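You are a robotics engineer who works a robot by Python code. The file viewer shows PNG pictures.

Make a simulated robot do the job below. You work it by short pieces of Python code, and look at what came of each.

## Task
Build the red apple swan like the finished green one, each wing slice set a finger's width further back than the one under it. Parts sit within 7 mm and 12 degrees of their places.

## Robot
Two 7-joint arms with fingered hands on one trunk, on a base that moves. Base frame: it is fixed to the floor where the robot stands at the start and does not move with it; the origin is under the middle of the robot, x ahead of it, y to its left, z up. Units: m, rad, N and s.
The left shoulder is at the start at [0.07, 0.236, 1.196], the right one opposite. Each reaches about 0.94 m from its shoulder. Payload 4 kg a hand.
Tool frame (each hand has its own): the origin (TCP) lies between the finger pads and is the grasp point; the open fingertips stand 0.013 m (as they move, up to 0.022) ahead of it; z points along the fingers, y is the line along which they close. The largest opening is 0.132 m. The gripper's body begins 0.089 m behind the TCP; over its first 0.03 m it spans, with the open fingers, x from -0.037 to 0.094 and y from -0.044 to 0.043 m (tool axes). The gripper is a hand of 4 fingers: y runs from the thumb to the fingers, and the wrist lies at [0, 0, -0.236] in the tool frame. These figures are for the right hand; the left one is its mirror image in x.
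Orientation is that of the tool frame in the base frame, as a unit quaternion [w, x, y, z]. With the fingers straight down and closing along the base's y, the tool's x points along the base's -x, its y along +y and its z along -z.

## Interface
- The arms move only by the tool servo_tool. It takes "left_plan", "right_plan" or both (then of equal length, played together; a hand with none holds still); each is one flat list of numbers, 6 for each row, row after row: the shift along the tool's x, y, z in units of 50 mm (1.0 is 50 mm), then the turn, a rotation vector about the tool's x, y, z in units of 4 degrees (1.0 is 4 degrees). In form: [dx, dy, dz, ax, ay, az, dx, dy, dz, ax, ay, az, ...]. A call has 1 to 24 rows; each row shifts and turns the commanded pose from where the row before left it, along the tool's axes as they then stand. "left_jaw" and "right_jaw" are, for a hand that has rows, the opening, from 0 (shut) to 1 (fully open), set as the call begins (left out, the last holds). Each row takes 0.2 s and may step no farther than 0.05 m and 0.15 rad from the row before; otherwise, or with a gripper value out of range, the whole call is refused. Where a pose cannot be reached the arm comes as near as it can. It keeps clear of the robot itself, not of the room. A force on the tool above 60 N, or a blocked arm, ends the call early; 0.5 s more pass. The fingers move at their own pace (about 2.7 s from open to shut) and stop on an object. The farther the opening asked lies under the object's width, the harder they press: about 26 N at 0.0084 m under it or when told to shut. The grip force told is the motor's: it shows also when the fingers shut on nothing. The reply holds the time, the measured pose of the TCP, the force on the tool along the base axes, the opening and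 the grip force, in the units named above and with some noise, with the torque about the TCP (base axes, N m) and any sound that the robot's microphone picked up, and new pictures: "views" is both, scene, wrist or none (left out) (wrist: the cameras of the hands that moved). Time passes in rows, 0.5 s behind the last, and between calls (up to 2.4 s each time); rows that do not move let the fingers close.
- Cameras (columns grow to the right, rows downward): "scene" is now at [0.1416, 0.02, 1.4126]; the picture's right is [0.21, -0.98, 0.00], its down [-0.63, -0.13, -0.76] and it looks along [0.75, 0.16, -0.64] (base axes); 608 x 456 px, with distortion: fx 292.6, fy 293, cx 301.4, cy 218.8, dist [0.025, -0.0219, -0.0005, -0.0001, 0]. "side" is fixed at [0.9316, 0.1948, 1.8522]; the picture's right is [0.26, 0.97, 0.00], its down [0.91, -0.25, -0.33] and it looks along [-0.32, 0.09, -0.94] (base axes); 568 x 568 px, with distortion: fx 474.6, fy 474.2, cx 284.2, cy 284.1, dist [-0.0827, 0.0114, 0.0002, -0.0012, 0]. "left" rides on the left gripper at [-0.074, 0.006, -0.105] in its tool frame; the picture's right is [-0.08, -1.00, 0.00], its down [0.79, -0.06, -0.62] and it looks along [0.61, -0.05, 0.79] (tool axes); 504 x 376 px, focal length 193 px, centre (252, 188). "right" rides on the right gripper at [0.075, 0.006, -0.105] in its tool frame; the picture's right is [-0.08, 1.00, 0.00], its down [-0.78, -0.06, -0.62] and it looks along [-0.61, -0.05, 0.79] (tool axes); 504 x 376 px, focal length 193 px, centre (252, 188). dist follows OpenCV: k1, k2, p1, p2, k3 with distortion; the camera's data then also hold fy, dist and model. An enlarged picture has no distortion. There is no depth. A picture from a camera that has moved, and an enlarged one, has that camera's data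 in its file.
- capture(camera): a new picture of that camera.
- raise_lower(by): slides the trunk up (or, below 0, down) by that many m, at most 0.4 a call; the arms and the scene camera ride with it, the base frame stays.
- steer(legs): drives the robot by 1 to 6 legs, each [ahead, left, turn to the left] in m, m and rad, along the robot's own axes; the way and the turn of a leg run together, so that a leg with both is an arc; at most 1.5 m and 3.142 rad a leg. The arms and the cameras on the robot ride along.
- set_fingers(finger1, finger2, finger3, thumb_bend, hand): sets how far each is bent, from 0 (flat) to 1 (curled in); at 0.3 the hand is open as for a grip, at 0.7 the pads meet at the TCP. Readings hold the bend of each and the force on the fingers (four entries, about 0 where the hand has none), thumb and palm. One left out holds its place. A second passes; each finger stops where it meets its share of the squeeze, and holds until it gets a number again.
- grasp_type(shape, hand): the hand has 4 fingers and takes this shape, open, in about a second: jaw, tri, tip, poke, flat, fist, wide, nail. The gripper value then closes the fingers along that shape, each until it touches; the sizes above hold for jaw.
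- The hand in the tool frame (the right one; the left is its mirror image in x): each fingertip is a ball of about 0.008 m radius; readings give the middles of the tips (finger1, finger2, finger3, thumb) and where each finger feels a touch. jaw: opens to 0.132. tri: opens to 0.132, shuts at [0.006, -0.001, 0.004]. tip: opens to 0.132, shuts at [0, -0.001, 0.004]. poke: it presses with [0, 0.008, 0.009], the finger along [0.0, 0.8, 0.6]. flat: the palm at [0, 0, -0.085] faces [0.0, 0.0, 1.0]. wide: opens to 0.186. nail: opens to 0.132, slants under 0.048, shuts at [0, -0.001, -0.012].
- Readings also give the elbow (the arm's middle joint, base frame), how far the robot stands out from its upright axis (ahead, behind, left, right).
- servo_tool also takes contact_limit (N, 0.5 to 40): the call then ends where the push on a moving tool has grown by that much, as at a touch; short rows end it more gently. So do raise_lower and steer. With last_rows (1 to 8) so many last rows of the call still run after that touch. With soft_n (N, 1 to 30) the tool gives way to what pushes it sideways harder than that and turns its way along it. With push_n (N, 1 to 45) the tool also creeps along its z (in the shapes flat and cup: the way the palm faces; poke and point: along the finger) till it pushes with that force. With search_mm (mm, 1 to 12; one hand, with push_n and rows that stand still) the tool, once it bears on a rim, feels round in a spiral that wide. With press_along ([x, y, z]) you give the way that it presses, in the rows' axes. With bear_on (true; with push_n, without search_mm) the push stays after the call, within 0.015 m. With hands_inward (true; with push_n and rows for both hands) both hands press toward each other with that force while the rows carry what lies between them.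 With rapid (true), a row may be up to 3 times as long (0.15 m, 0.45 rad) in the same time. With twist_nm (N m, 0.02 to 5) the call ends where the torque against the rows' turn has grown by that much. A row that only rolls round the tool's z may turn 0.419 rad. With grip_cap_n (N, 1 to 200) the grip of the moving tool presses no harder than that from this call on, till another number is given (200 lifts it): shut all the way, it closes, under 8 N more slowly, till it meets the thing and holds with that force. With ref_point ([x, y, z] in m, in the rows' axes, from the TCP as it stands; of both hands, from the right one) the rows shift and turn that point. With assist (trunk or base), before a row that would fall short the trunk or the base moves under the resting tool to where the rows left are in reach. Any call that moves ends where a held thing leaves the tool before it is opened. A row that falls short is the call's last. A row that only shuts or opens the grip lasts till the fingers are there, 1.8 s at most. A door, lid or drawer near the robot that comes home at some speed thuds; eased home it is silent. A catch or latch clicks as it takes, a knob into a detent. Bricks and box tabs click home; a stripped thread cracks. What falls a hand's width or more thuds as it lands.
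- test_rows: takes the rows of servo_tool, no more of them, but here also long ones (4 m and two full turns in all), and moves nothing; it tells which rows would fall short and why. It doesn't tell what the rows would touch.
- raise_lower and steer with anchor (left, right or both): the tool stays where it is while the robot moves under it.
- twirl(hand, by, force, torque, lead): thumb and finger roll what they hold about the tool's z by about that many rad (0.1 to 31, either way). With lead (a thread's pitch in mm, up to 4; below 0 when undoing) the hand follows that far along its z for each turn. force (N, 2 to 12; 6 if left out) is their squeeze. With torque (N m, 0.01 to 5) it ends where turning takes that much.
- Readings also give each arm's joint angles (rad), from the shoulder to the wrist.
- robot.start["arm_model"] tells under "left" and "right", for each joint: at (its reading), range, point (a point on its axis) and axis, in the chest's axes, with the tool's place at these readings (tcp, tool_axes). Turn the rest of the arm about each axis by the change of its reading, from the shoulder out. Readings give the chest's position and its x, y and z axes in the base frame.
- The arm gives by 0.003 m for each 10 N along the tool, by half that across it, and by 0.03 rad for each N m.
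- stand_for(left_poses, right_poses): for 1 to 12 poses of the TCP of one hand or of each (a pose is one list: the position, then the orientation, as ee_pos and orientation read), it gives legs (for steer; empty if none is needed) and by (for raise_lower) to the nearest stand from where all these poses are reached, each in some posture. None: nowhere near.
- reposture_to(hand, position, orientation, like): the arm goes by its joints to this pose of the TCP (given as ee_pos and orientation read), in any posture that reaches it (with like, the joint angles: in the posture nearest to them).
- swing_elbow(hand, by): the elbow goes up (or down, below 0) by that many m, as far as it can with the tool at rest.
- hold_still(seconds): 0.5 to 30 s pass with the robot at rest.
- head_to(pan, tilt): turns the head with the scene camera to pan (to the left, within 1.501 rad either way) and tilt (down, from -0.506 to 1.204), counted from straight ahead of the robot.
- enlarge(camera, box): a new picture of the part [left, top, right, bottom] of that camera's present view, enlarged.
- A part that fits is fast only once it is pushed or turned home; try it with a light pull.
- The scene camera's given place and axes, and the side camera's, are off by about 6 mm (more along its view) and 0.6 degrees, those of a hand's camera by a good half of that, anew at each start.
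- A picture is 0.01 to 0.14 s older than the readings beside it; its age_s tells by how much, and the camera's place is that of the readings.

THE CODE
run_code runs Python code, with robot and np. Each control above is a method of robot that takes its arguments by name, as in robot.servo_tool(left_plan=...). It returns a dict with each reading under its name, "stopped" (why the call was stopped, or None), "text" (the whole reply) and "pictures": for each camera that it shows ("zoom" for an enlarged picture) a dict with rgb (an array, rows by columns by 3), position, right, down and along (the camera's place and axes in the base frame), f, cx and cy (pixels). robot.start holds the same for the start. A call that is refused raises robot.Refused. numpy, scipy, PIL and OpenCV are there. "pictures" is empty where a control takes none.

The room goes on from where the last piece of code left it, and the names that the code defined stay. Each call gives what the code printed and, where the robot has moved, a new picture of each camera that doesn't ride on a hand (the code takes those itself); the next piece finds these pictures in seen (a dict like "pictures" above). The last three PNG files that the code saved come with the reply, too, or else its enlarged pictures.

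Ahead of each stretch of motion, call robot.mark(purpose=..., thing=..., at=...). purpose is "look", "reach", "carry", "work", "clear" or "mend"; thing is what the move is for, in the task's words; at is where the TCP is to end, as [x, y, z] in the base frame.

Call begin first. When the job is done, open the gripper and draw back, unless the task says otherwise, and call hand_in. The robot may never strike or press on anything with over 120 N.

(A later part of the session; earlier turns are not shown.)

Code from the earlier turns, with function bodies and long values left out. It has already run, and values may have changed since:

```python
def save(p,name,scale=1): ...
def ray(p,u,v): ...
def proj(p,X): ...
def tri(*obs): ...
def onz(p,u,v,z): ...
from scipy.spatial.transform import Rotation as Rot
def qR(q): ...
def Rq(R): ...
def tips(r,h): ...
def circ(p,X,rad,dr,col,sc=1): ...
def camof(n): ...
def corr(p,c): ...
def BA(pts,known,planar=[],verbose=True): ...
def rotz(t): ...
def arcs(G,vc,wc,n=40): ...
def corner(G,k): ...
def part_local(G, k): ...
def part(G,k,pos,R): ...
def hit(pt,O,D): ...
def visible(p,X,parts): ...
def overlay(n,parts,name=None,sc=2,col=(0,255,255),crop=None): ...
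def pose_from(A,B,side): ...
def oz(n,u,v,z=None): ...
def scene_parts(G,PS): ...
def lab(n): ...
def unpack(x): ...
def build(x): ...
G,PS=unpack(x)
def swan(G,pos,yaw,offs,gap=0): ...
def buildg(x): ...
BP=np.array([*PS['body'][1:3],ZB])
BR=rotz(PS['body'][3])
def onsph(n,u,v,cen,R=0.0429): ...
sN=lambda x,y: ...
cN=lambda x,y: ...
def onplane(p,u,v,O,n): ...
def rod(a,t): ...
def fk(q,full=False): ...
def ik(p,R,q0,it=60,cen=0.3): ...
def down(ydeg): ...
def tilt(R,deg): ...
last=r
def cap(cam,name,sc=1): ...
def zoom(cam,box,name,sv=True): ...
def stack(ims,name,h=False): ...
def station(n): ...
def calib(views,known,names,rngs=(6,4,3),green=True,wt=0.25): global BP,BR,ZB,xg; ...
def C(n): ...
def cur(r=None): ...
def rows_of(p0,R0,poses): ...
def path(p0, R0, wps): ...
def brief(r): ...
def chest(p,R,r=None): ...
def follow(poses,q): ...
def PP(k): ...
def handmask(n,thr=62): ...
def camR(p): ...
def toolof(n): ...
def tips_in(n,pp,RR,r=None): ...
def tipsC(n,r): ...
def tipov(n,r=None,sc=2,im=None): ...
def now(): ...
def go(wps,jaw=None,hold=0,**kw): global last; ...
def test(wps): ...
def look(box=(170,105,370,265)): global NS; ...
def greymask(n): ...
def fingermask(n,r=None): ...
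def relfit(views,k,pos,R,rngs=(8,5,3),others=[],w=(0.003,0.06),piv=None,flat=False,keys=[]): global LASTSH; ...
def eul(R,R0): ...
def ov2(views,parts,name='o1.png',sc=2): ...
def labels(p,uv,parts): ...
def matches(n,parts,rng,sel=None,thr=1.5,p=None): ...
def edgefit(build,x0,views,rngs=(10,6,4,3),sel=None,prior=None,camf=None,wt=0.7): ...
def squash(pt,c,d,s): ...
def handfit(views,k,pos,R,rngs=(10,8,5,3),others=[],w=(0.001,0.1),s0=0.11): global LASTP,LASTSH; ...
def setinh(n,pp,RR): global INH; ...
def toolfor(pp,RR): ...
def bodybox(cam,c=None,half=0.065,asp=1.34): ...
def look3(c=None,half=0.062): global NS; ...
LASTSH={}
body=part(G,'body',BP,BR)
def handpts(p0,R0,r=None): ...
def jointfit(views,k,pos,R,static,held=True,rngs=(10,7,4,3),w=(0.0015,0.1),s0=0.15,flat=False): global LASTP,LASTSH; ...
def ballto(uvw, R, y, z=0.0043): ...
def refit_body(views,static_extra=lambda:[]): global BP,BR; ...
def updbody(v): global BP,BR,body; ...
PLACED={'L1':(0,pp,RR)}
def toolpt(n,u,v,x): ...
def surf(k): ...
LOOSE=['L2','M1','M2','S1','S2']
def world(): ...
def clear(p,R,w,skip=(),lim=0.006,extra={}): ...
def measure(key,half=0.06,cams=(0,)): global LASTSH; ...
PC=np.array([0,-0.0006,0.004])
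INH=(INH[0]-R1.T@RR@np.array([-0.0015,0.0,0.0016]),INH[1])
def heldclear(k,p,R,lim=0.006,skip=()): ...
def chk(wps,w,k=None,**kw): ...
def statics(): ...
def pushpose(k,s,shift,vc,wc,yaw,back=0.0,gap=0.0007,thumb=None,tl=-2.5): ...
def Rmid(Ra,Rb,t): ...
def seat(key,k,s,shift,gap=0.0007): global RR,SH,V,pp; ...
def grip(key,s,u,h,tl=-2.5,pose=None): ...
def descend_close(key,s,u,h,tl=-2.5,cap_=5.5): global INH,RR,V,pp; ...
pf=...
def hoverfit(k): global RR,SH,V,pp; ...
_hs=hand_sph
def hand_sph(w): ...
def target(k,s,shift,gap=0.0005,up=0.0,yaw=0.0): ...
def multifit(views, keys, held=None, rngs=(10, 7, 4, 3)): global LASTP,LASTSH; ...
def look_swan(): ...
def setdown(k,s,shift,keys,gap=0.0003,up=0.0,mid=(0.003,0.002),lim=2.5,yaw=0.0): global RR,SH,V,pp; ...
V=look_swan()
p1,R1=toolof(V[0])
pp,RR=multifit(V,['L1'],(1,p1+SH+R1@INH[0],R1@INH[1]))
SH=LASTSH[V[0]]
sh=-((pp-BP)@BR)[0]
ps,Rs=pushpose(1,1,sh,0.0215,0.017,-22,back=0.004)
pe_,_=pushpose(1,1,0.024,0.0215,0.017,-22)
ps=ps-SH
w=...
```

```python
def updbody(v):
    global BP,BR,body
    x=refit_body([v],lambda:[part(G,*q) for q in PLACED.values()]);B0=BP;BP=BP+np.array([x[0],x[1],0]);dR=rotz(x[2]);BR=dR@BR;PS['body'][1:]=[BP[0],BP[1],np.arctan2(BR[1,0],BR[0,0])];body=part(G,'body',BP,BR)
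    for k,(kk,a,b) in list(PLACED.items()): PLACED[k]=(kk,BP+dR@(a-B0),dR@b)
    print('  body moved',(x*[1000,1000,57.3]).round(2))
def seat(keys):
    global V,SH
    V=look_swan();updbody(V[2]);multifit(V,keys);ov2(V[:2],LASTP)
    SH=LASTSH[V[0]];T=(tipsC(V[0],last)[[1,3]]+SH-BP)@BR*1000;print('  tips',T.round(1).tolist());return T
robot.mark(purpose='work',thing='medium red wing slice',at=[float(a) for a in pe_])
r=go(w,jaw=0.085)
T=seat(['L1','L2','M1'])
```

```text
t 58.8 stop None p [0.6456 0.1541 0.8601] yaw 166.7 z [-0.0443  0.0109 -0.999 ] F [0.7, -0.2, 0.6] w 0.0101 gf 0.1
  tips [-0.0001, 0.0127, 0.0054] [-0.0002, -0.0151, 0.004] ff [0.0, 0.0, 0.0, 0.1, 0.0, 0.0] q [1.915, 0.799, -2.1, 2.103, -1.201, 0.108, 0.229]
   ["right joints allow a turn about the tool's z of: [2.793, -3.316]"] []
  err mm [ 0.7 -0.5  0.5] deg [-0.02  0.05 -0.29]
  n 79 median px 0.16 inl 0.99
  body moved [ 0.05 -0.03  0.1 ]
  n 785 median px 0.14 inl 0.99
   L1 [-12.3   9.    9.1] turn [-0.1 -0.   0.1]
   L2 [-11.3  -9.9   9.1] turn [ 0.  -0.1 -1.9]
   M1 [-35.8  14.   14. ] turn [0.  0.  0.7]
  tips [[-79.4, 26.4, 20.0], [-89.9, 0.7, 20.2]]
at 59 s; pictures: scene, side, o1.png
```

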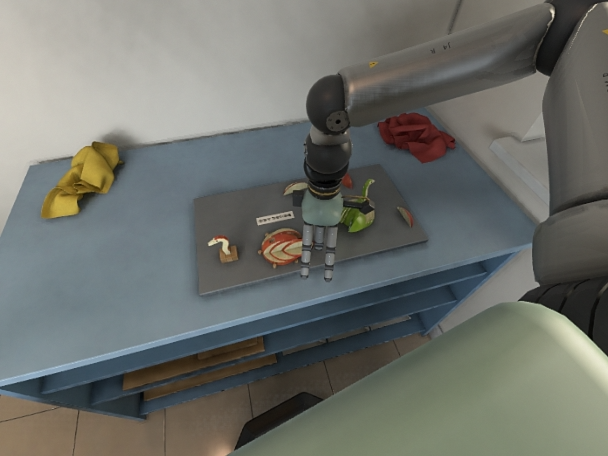

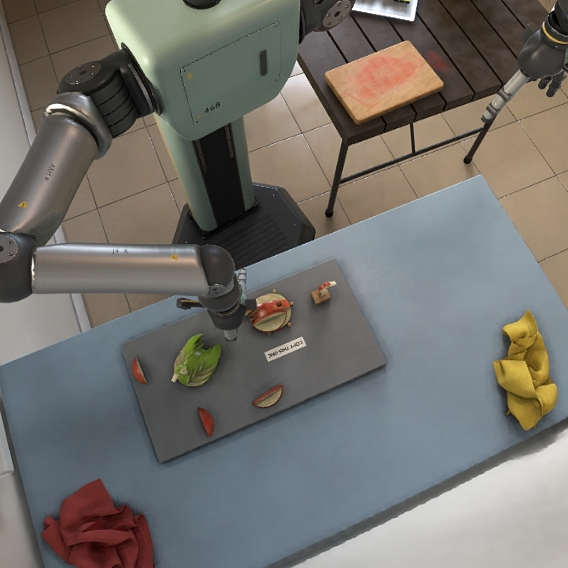

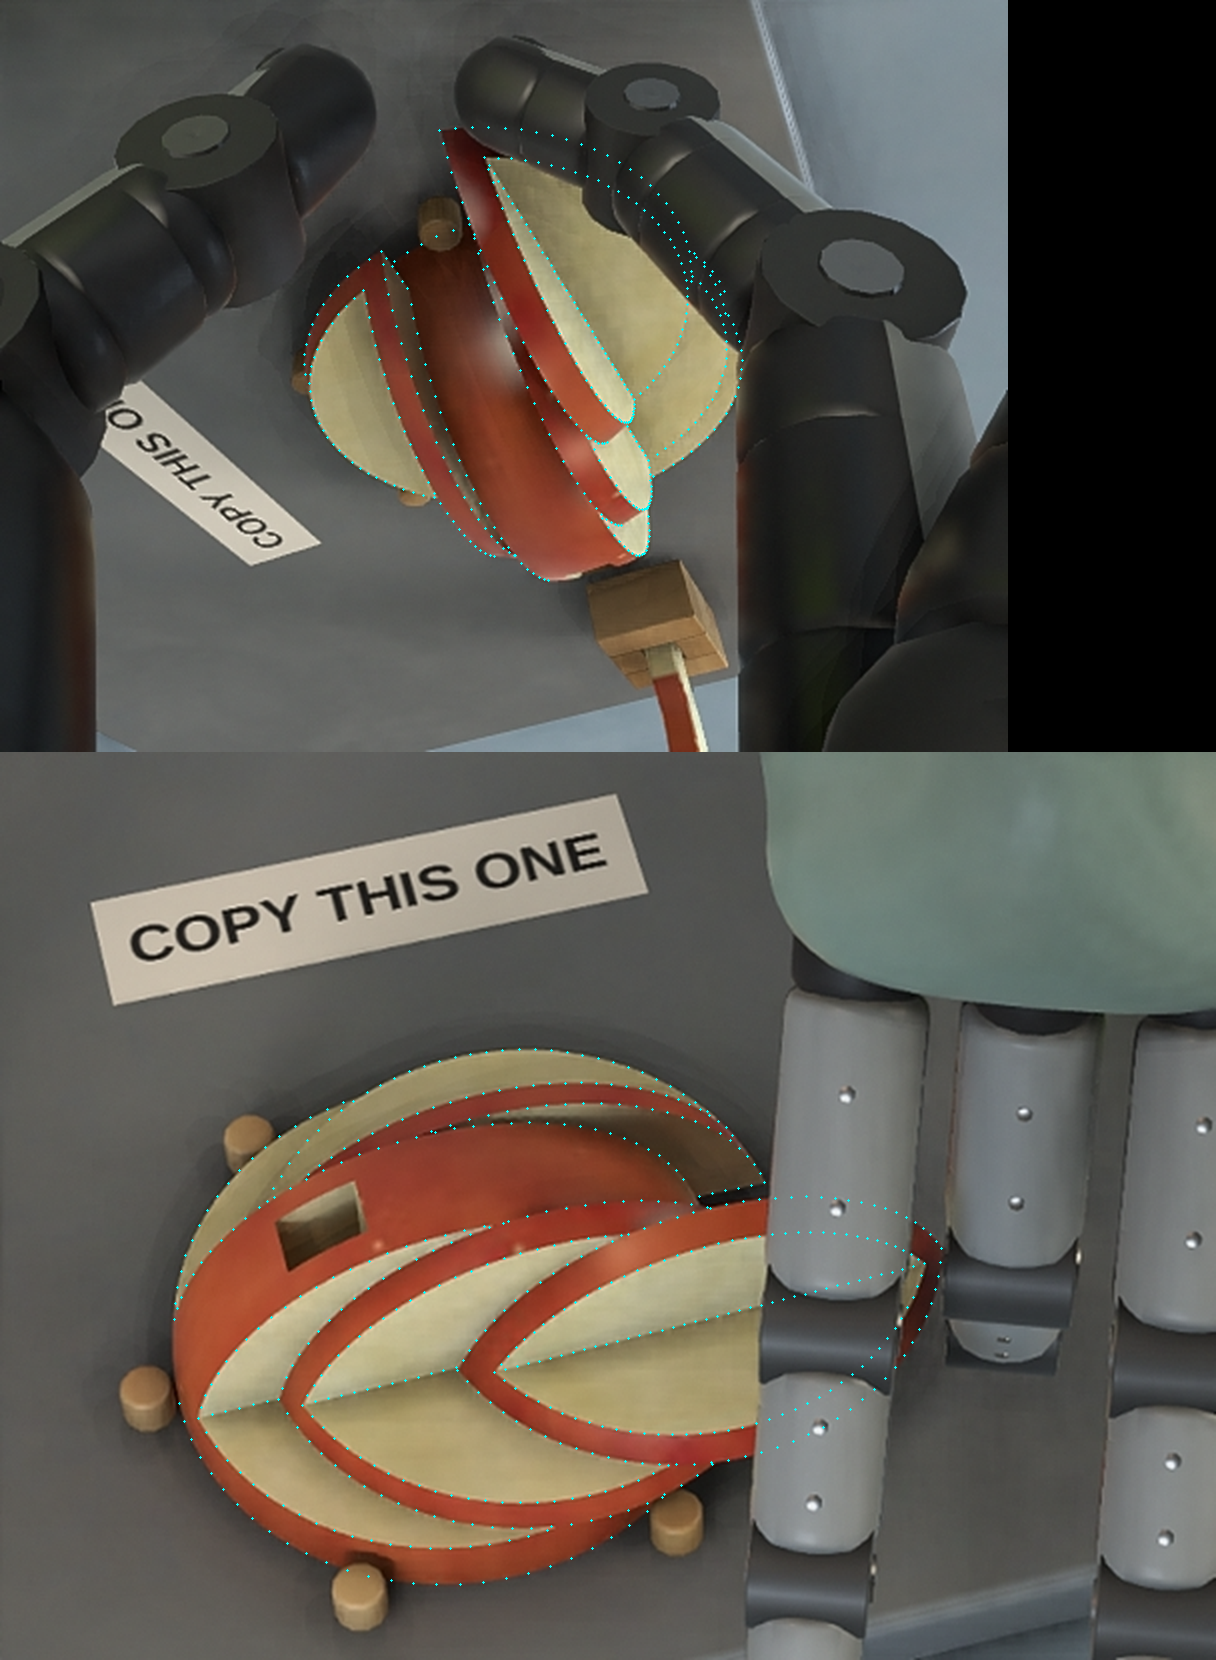

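```python
def push(key,s,shift,T,out=0.0008,extra=0.0003,rows=6,thumb=None,dz=0.0):
    thumb=(s<0) if thumb is None else thumb;t=T[1 if thumb else 0]/1000;k,a,b=PLACED[key];loc=(a-BP)@BR;gap=s*loc[1]-corner(G,k)[0]
    uc=-np.sqrt((G['a']+(0.0093 if thumb else 0.0082))**2-(s*t[1]-gap+out)**2-(t[2]+dz)**2);d=np.array([uc-shift-extra-t[0],s*out,dz]);print('  push',(d*1000).round(1))
    p1,R1=now();go([(p1+BR@d,R1,rows)],hold=1);PLACED[key]=(k,*target(k,s,shift,gap+0.0003))
push('M1',1,0.024,T)
T=seat(['L1','L2','M1'])
```

```text
push [16.8  0.8  0. ]
t 60.3 stop None p [0.6414 0.1701 0.8603] yaw 166.8 z [-0.0443  0.0108 -0.999 ] F [-0.6, 0.7, -1.4] w 0.0101 gf 0.0
  tips [-0.0001, 0.0127, 0.0054] [-0.0002, -0.0151, 0.004] ff [0.0, 0.1, 0.0, 0.0, 0.1, 0.0] q [1.901, 0.757, -2.08, 2.096, -1.199, 0.112, 0.265]
   ["right joints allow a turn about the tool's z of: [2.793, -3.316]"] []
  err mm [-2.1 -0.2 -0.1] deg [ 0.   -0.01  0.26]
  n 72 median px 0.13 inl 1.0
  body moved [ 0.03  0.12 -0.04]
  n 698 median px 0.14 inl 0.99
   L1 [-12.2   9.    9.1] turn [-0.1 -0.   0.4]
   L2 [-11.3  -9.9   9.1] turn [ 0.  -0.1 -1.9]
   M1 [-26.6  15.9  14. ] turn [0.  0.  5.2]
  tips [[-63.5, 27.1, 20.4], [-73.9, 1.3, 20.6]]
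at 60 s; pictures: scene, side, o1.png
```

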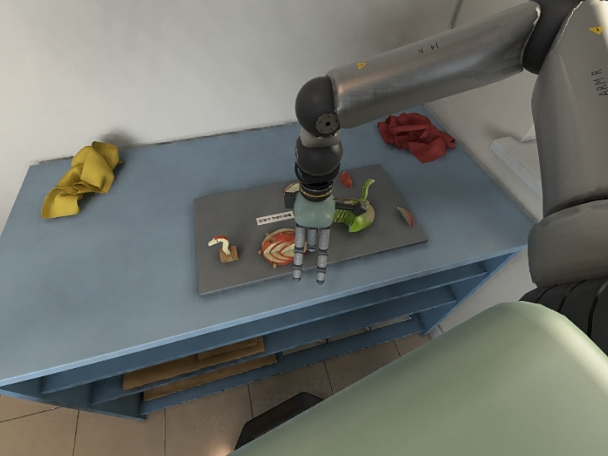

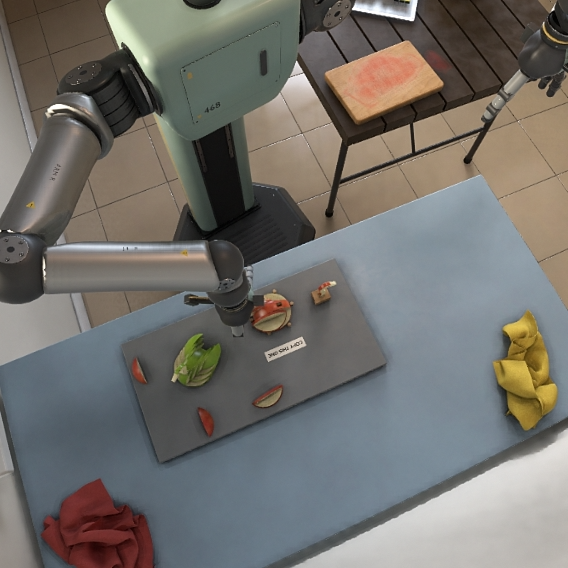

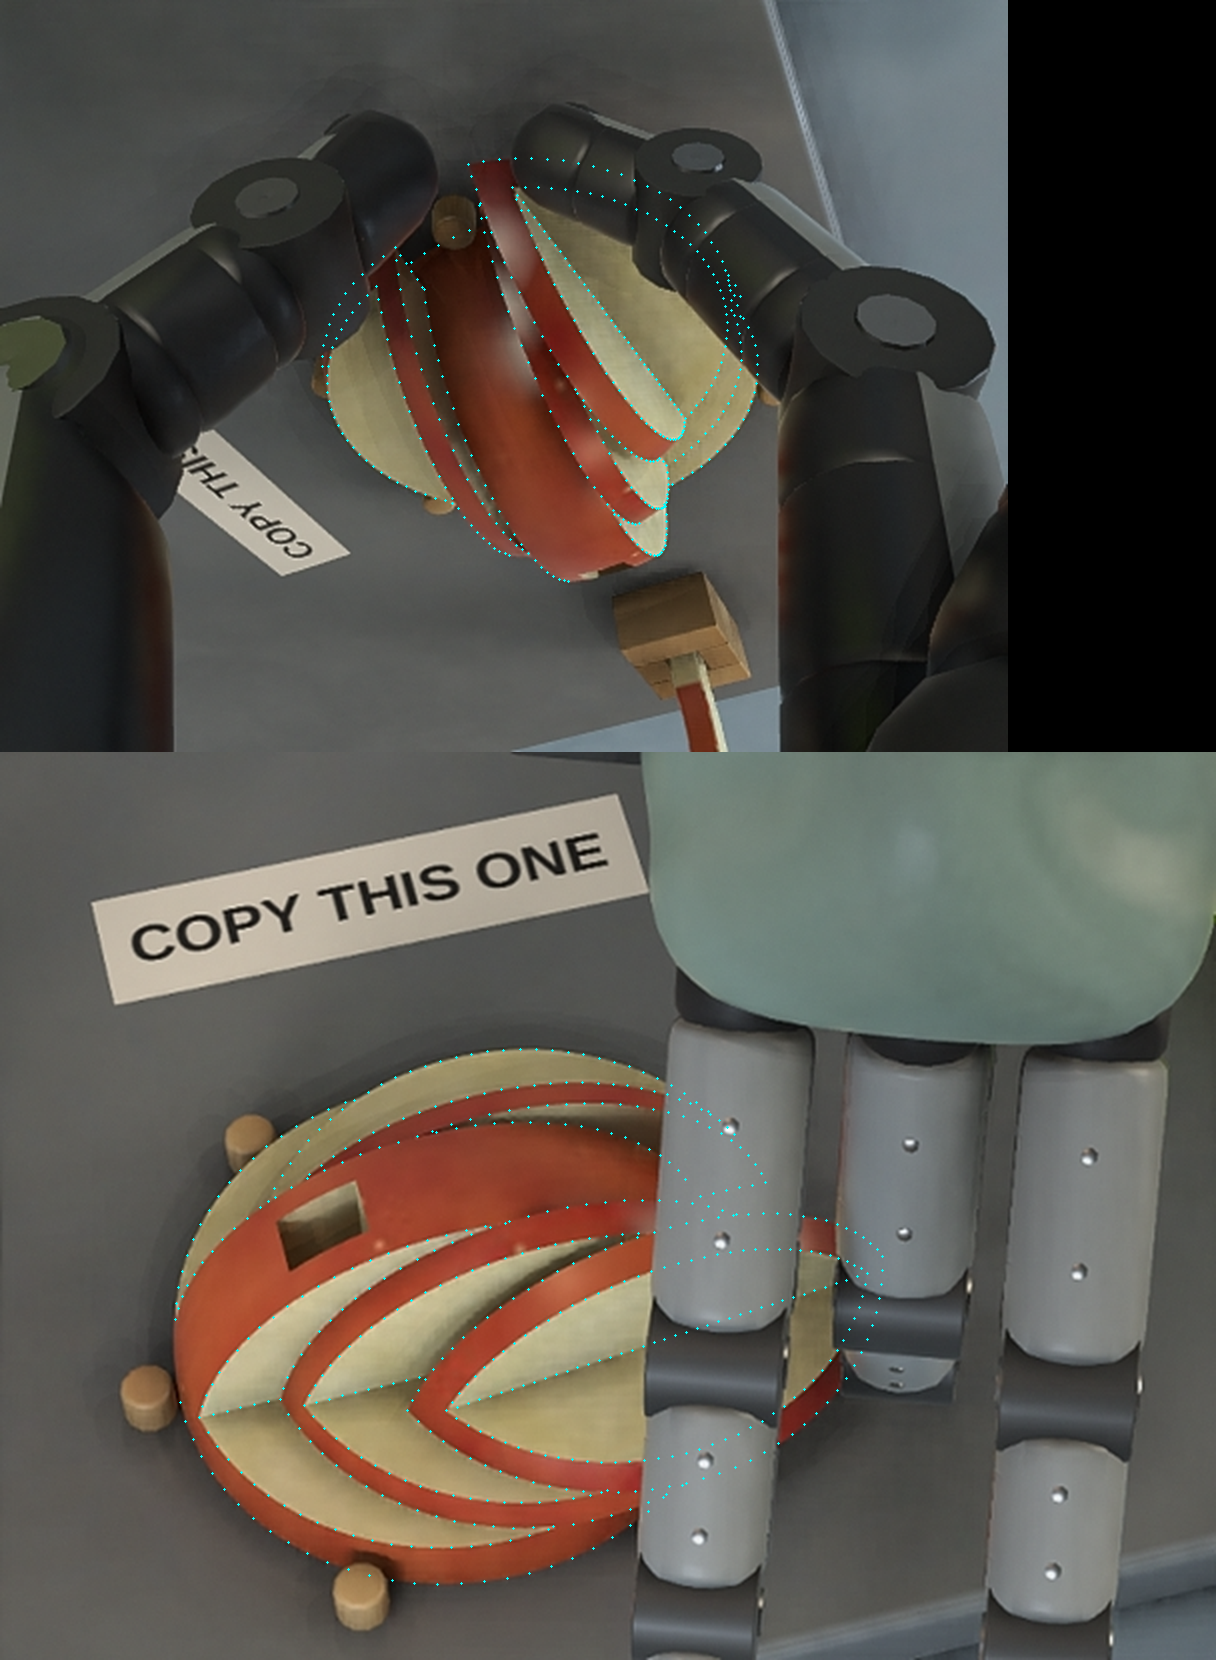

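```python
p1,R1=now()
r=go([(p1+BR@np.array([0.0032,-0.0003,0]),R1,2)])
T=seat(['L1','M1'])
tg,Rg=grip('M2',-1,0.0165,0.017);print(clear(tg,Rg,0.0165))
p1,R1=now()
w=[(p1+BR@np.array([-0.005,0.001,0.004]),R1,1),(p1+BR@np.array([-0.008,0,0.048]),Rmid(R1,Rg,0.15),2),((p1+tg)/2+[0,-0.002,0.056],Rmid(R1,Rg,0.6),3),(tg+[-0.006,0,0.044],Rg,3),(tg+[0,0,0.024],Rg,2)]
chk(w,0.017)
```

```text
t 61.0 stop None p [0.6412 0.1726 0.861 ] yaw 166.8 z [-0.0443  0.0108 -0.999 ] F [-1.0, 0.0, 0.0] w 0.0101 gf 0.1
  tips [-0.0001, 0.0127, 0.0054] [-0.0002, -0.0151, 0.004] ff [0.0, 0.1, 0.0, 0.0, 0.1, 0.0] q [1.899, 0.747, -2.077, 2.091, -1.199, 0.112, 0.271]
   ["right joints allow a turn about the tool's z of: [2.793, -3.316]"] []
  err mm [ 1.9 -0.1  0.1] deg [-0.02 -0.07  0.  ]
  n 71 median px 0.16 inl 1.0
  body moved [-0.   -0.    0.01]
  n 683 median px 0.14 inl 1.0
   L1 [-12.    9.2   9.1] turn [-0.1 -0.   0.6]
   M1 [-22.5  16.6  14. ] turn [0.  0.  6.1]
  tips [[-60.0, 26.6, 20.3], [-70.4, 0.8, 20.5]]
{'M2': ('tnail', np.float64(0.7)), 'board': ('tnail', np.float64(5.7))}
  clearance {'M1': ('ftip', 5.6, 0)}
at 61 s; pictures: scene, side, o1.png
```

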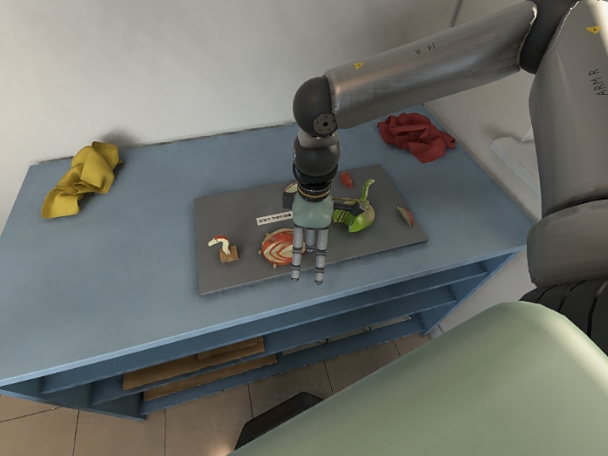

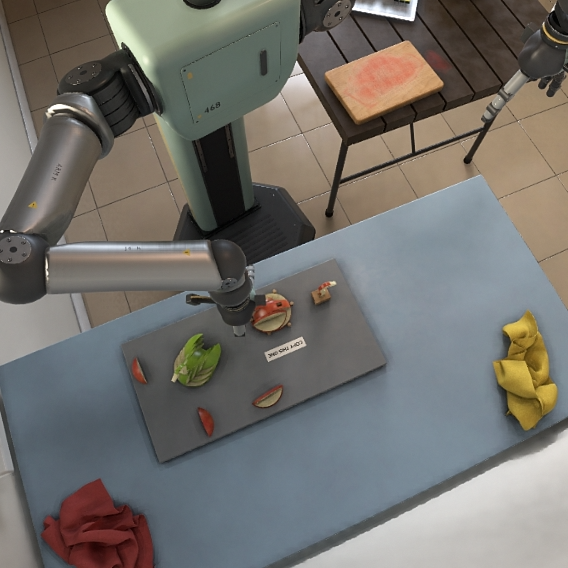

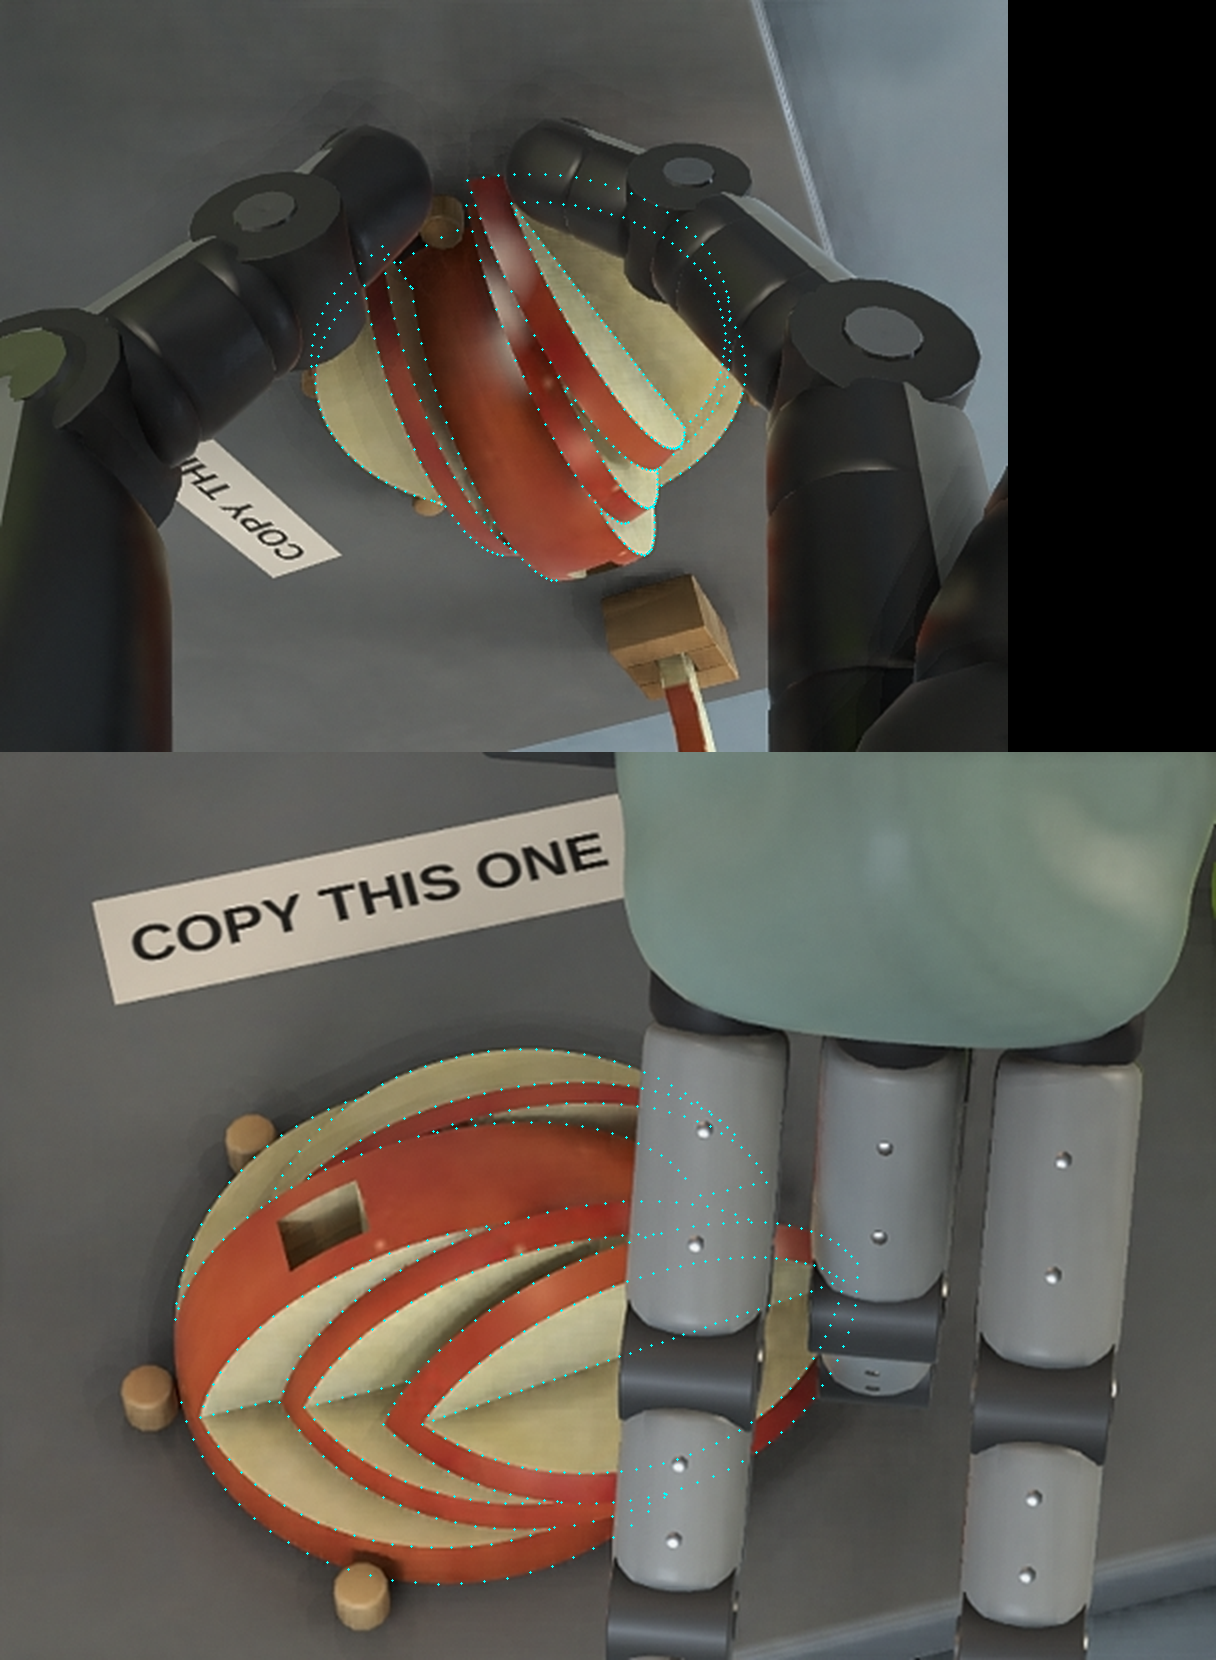

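```python
robot.mark(purpose='reach',thing='second medium red wing slice',at=[float(a) for a in tg])
r=go(w,jaw=0.125)
pp,RR,V=measure('M2');print(tips_in(V[0],pp,RR))
```

```text
t 63.7 stop None p [0.8237 0.1674 0.8784] yaw 197.5 z [-0.0462 -0.0157 -0.9988] F [0.8, 0.8, -1.0] w 0.0159 gf 0.1
  tips [0.0005, 0.0162, 0.0048] [0.0, -0.018, 0.004] ff [0.0, 0.0, 0.1, 0.0, 0.1, 0.1] q [1.906, 0.51, -2.224, 1.351, -1.189, 0.417, -0.749]
   ["right joints allow a turn about the tool's z of: [3.84, -2.443]"] []
  err mm [-0.9 -0.1 -2.1] deg [-0.17  0.14 -0.2 ]
  n 148 median px 0.28 inl 1.0
  offset [-1.5  0.6 -0.3 -0.6]
[[ 17.9569 -13.7692  39.2754]
 [ 17.2142  20.4263  38.4698]]
at 64 s; pictures: scene, side, o1.png
```

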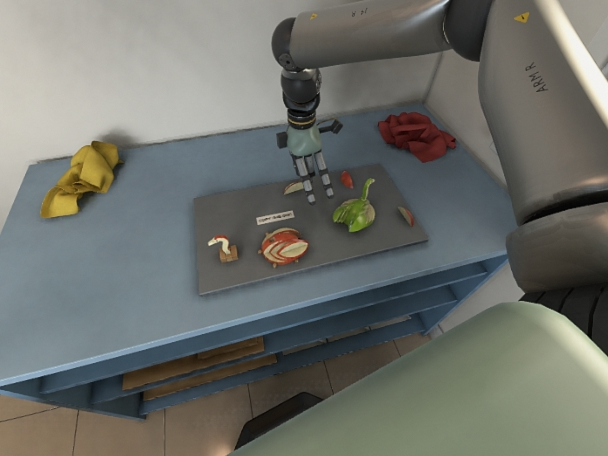

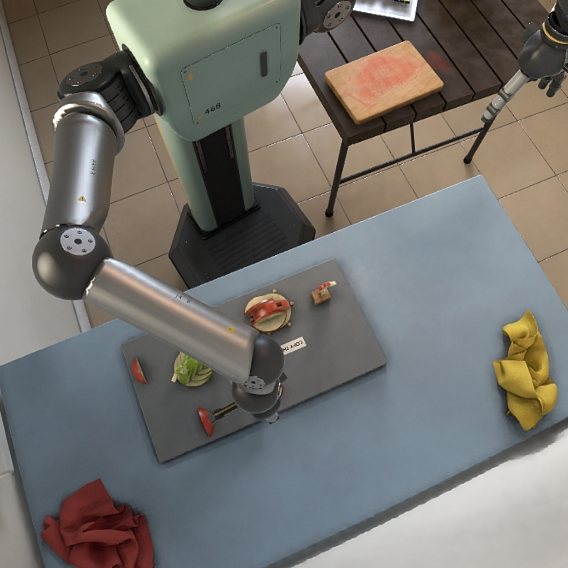

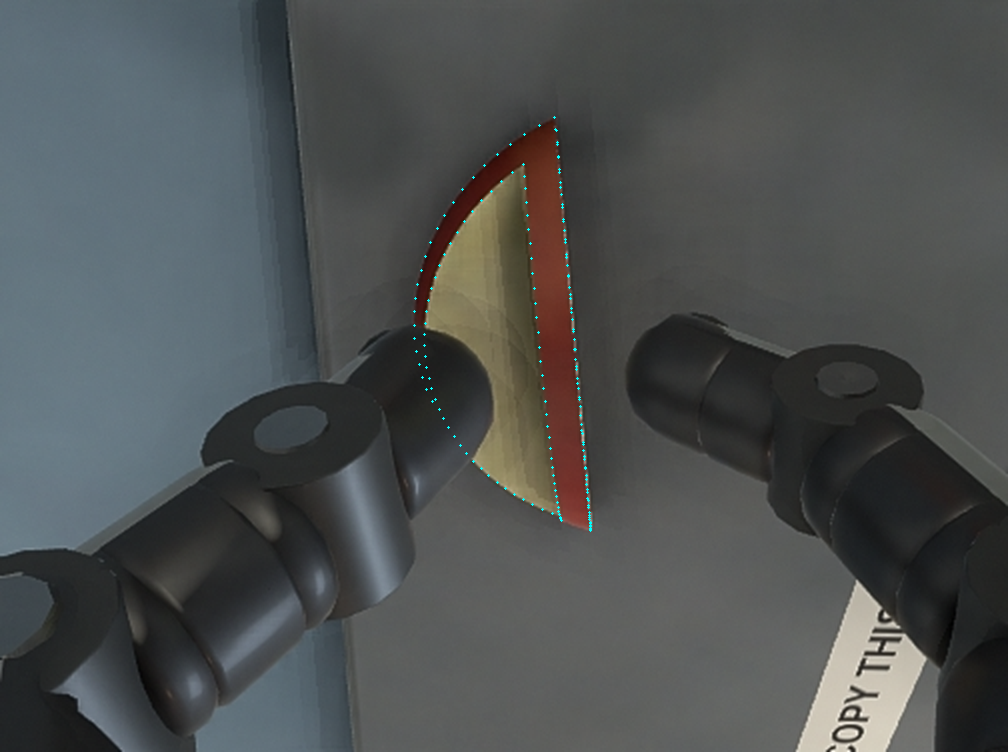

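```python
ok=descend_close('M2',-1,0.0168,0.0172)
if ok:
    LOOSE.remove('M2')
    for sh in (0.034,0.036,0.038):
        pf,Rf=toolfor(*target(1,-1,sh));print(sh,clear(pf,Rf,0.001),clear(pf,Rf,0.009))
```

```text
t 65.0 stop None p [0.8234 0.1685 0.8575] yaw 197.1 z [-0.0411 -0.0119 -0.9991] F [-0.6, 0.1, -0.9] w 0.0159 gf 0.1
  tips [0.0005, 0.0162, 0.0048] [0.0, -0.018, 0.004] ff [0.0, 0.1, 0.0, 0.0, 0.0, 0.0] q [1.866, 0.515, -2.22, 1.349, -1.159, 0.389, -0.735]
   ["right joints allow a turn about the tool's z of: [3.84, -2.443]"] []
  err mm [-0.6  0.3  1. ] deg [ 0.27  0.11 -0.07]
  n 137 median px 0.26 inl 0.91
  offset [-1.3  1.2 -0.7 -0.2]
[[17.1, -15.4, 18.5], [16.8, 18.8, 17.8]]
  correction [-0.2  1.3 -0.9]
t 66.7 stop None p [0.8244 0.1691 0.8552] yaw 197.1 z [-0.0411 -0.0119 -0.9991] F [0.4, 0.2, 0.1] w 0.0006 gf 5.1
  tips [-0.0002, 0.0082, 0.0046] [0.0004, -0.0099, 0.0028] ff [0.0, 5.0, 0.1, 0.1, 5.1, 0.0] q [1.862, 0.51, -2.222, 1.34, -1.157, 0.391, -0.738]
   ["right joints allow a turn about the tool's z of: [3.84, -2.443]"] ['right_touch: [-, [0.0006, 0.0024, 0.0051], -, [-0.0007, -0.0022, 0.0036]]']
  err mm [ 0.5 -0.5 -0.2] deg [-0.13 -0.09  0.11]
  n 169 median px 0.25 inl 1.0
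  squeeze 0.145 shift [-0.1 -0.5  0.2] turn [2.5 0.2 0.2] views [ 0.1 -0.9  0.3]
[[16.3, -5.6, 17.5], [17.1, 12.6, 17.7]]
0.034 {'L2': ('fnail', np.float64(-0.5))} {'L2': ('ftip', np.float64(1.2))}
0.036 {'L2': ('fnail', np.float64(1.1))} {'L2': ('ftip', np.float64(2.6))}
0.038 {'L2': ('fnail', np.float64(2.8))} {'L2': ('ftip', np.float64(4.0))}
at 67 s; pictures: scene, side, o1.png
```

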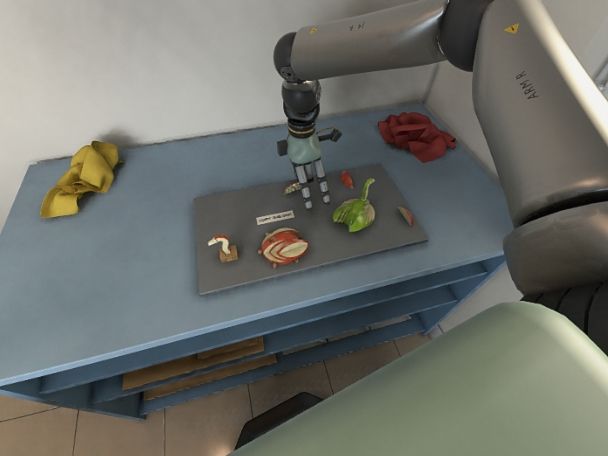

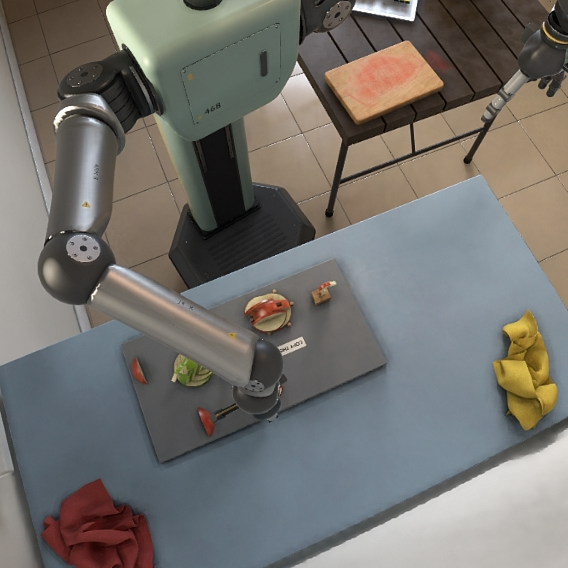

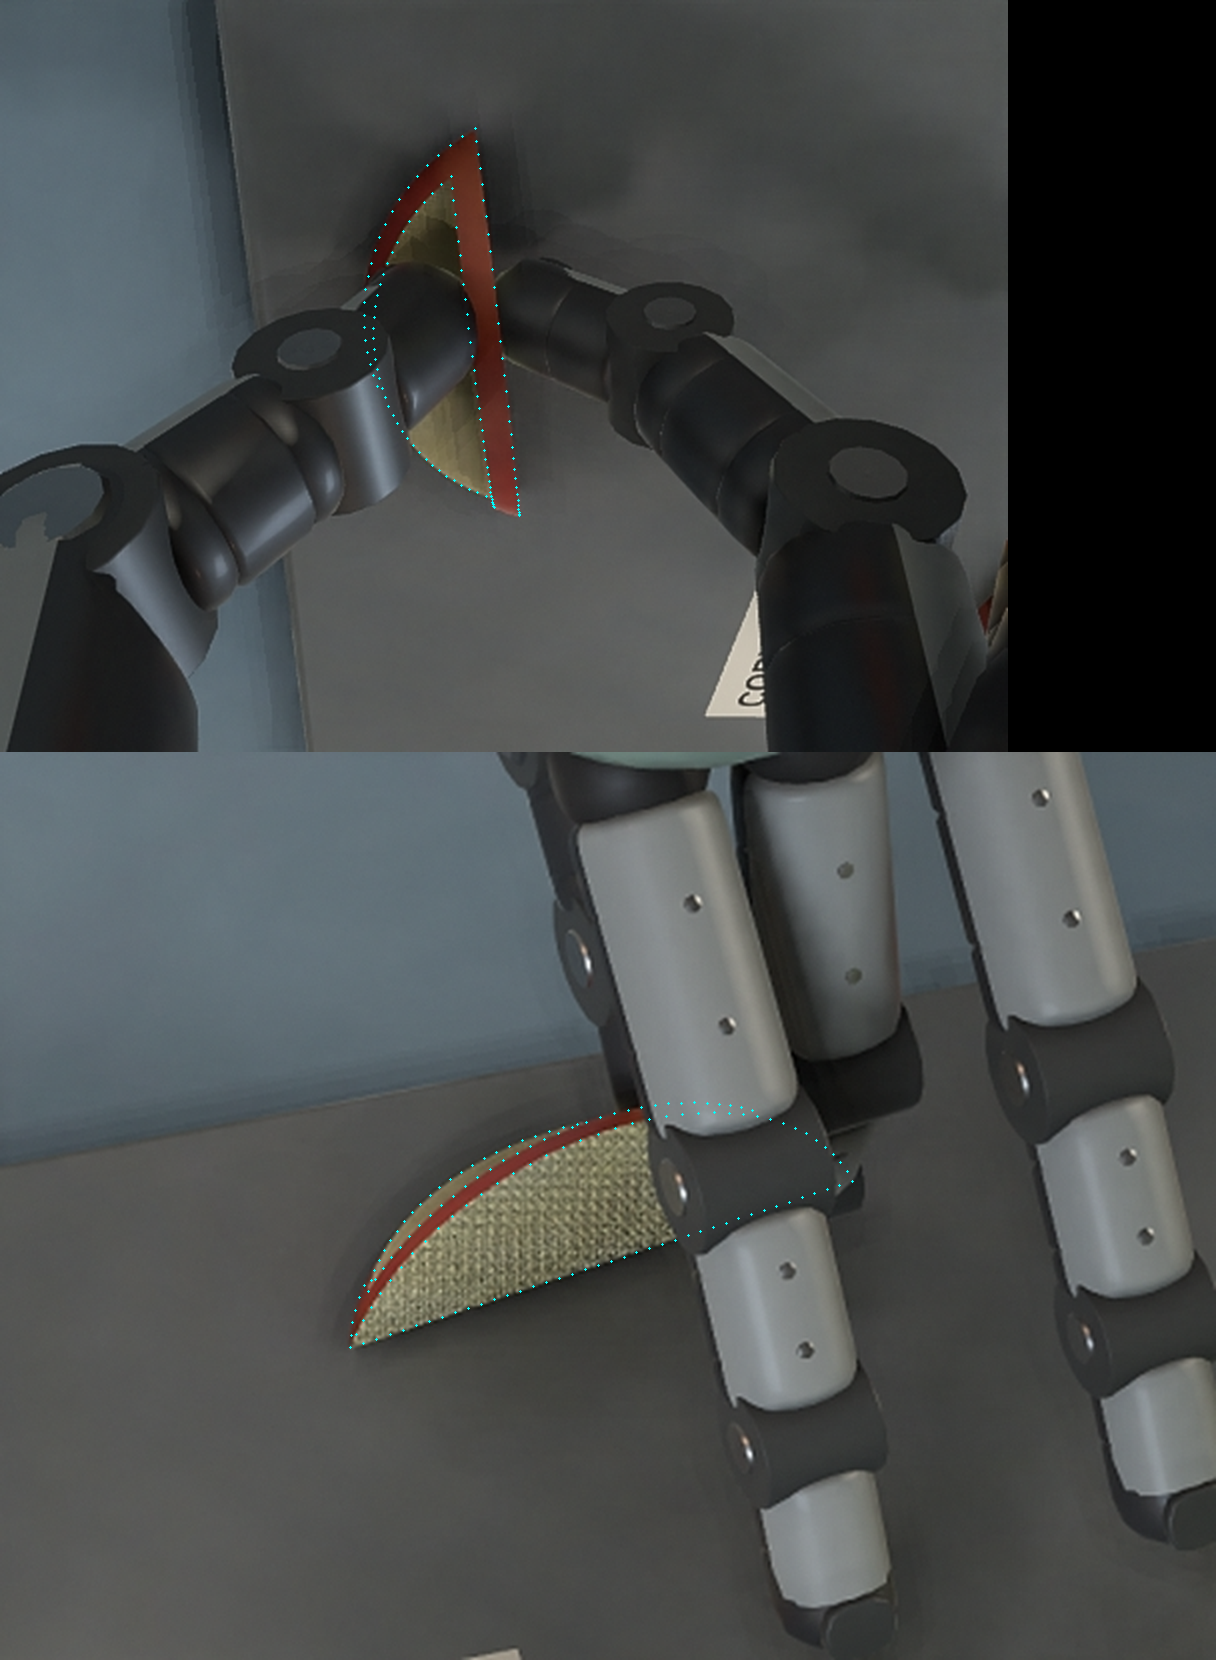

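```python
p0,R0=now();ph,Rh=toolfor(*target(1,-1,0.037,0.006,0.012));pf,Rf=toolfor(*target(1,-1,0.0365))
w=[(p0+[0,0,0.012],R0,2),(np.array([p0[0]-0.03,p0[1]+0.001,ph[2]+0.004]),Rmid(R0,Rh,0.3),2),(np.array([ph[0]+0.025,ph[1],ph[2]+0.008]),Rh,4),(ph,Rh,3)]
chk(w,0.001,1)
robot.mark(purpose='carry',thing='second medium red wing slice',at=[float(a) for a in pf])
r=go(w);hoverfit(1)
```

```text
clearance {'held-L2': ('', 4.7, 10)}
t 69.2 stop None p [0.6765 0.1884 0.8817] yaw 188.5 z [-0.0897 -0.0124 -0.9959] F [-0.3, 0.5, 0.5] w 0.0002 gf 5.0
  tips [-0.0002, 0.0082, 0.0046] [0.0004, -0.0099, 0.0028] ff [0.1, 5.3, 0.0, 0.1, 5.1, 0.0] q [1.934, 0.665, -2.07, 1.915, -1.239, 0.267, -0.197]
   ["right joints allow a turn about the tool's z of: [3.142, -2.967]"] ['right_touch: [-, [-0.0003, 0.002, 0.0059], -, [0.0002, -0.0023, 0.004]]']
  err mm [-1.3 -1.5  0.2] deg [0.1  0.19 0.3 ]
  n 674 median px 0.18 inl 0.99
  squeeze 0.161 views [-0.2  0.3 -0.6  0.6 -0.8  0.9  0.2  0.1  0.4] 
  in body frame [-38.3 -18.   25.8] turn [-0.9 -0.5  0.5]
[[16.1, -5.7, 17.1], [17.0, 12.4, 17.5]]
at 69 s; pictures: scene, side, o1.png
```

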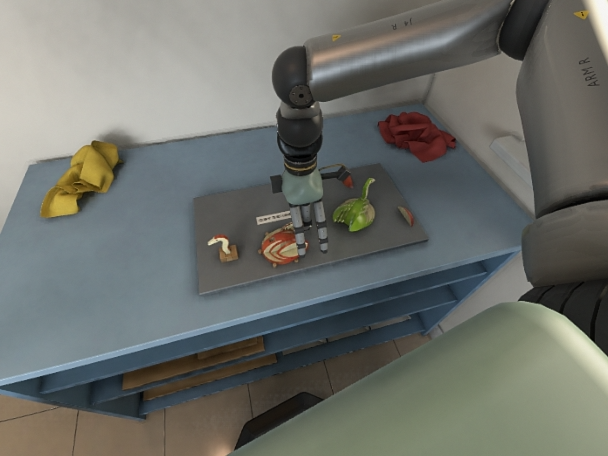

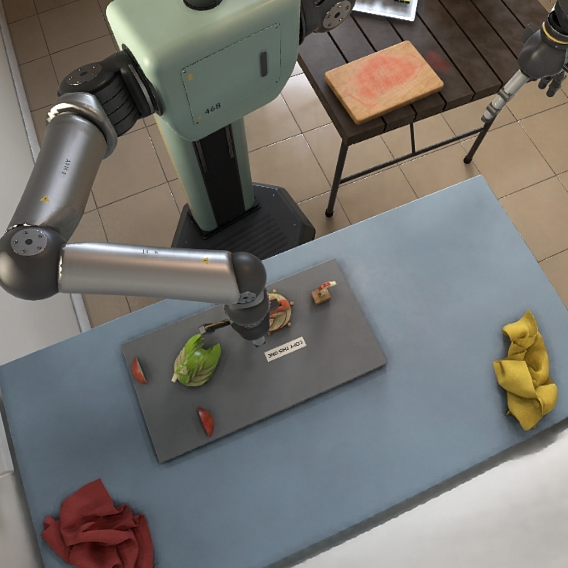

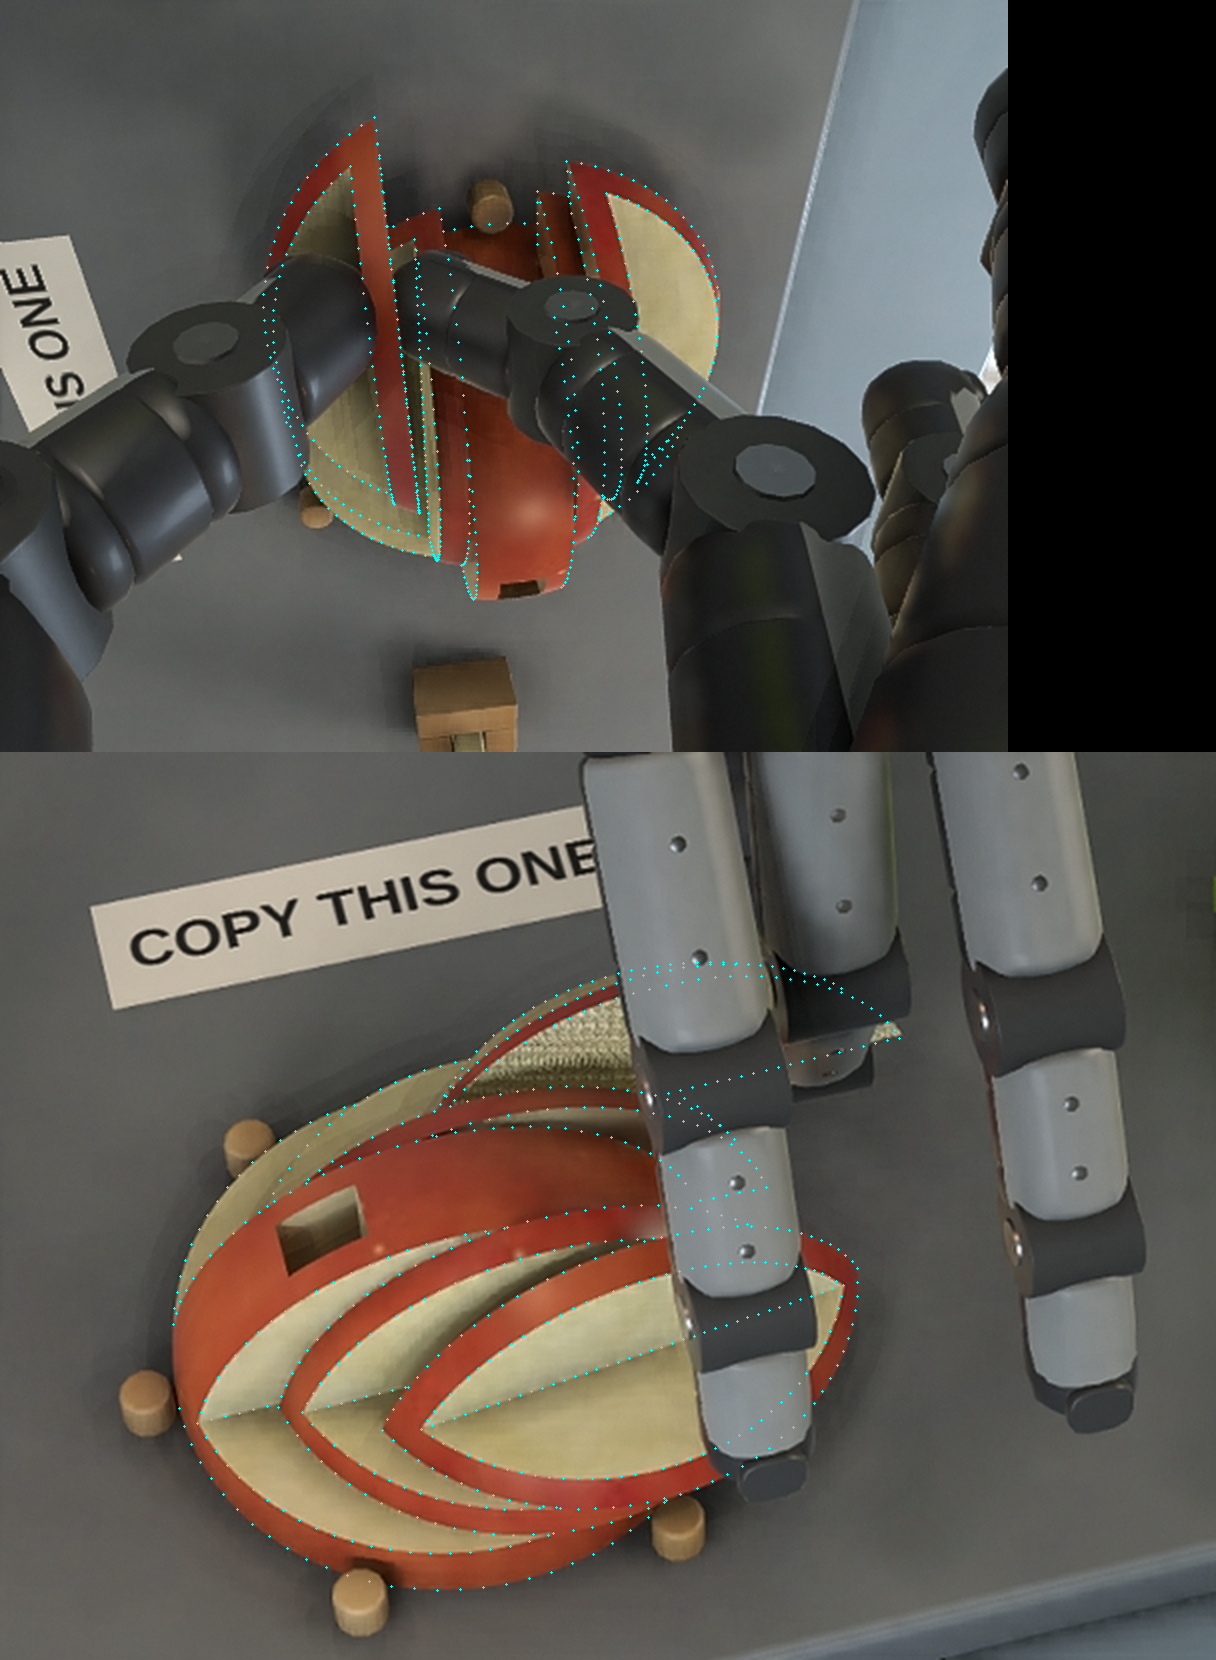

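```python
setdown(1,-1,0.037,['L2'],gap=0.0,up=0.0002,mid=(0.0025,0.002),yaw=-0.7)
```

```text
end clearance {'L2': ('fnail', np.float64(1.7))} {'L2': ('ftip', np.float64(3.2))}
t 70.6 stop None p [0.6723 0.1916 0.8712] yaw 188.5 z [-0.0724  0.0017 -0.9974] F [-0.3, -1.0, -0.5] w 0.0002 gf 5.4
  tips [-0.0002, 0.0082, 0.0046] [0.0004, -0.0099, 0.0028] ff [0.0, 5.2, 0.0, 0.0, 5.2, 0.0] q [1.92, 0.667, -2.091, 1.937, -1.196, 0.222, -0.178]
   ["right joints allow a turn about the tool's z of: [3.142, -2.967]"] ['right_touch: [-, [0.0001, 0.0019, 0.0047], -, [0.0002, -0.0016, 0.0036]]']
  err mm [ 0.9  0.3 -1.2] deg [-0.05 -0.19 -0.29]
  n 56 median px 0.09 inl 1.0
  body moved [0.01 0.01 0.  ]
  n 650 median px 0.15 inl 0.98
   L2 [-11.3  -9.9   9.1] turn [ 0.  -0.1 -1.8]
   held [-36.  -16.6  14.5] turn [ 0.8 -0.3  0.3]
  tips [[-52.0, -10.7, 31.7], [-52.8, -28.9, 32.2]]
at 71 s; pictures: scene, side, o1.png
```

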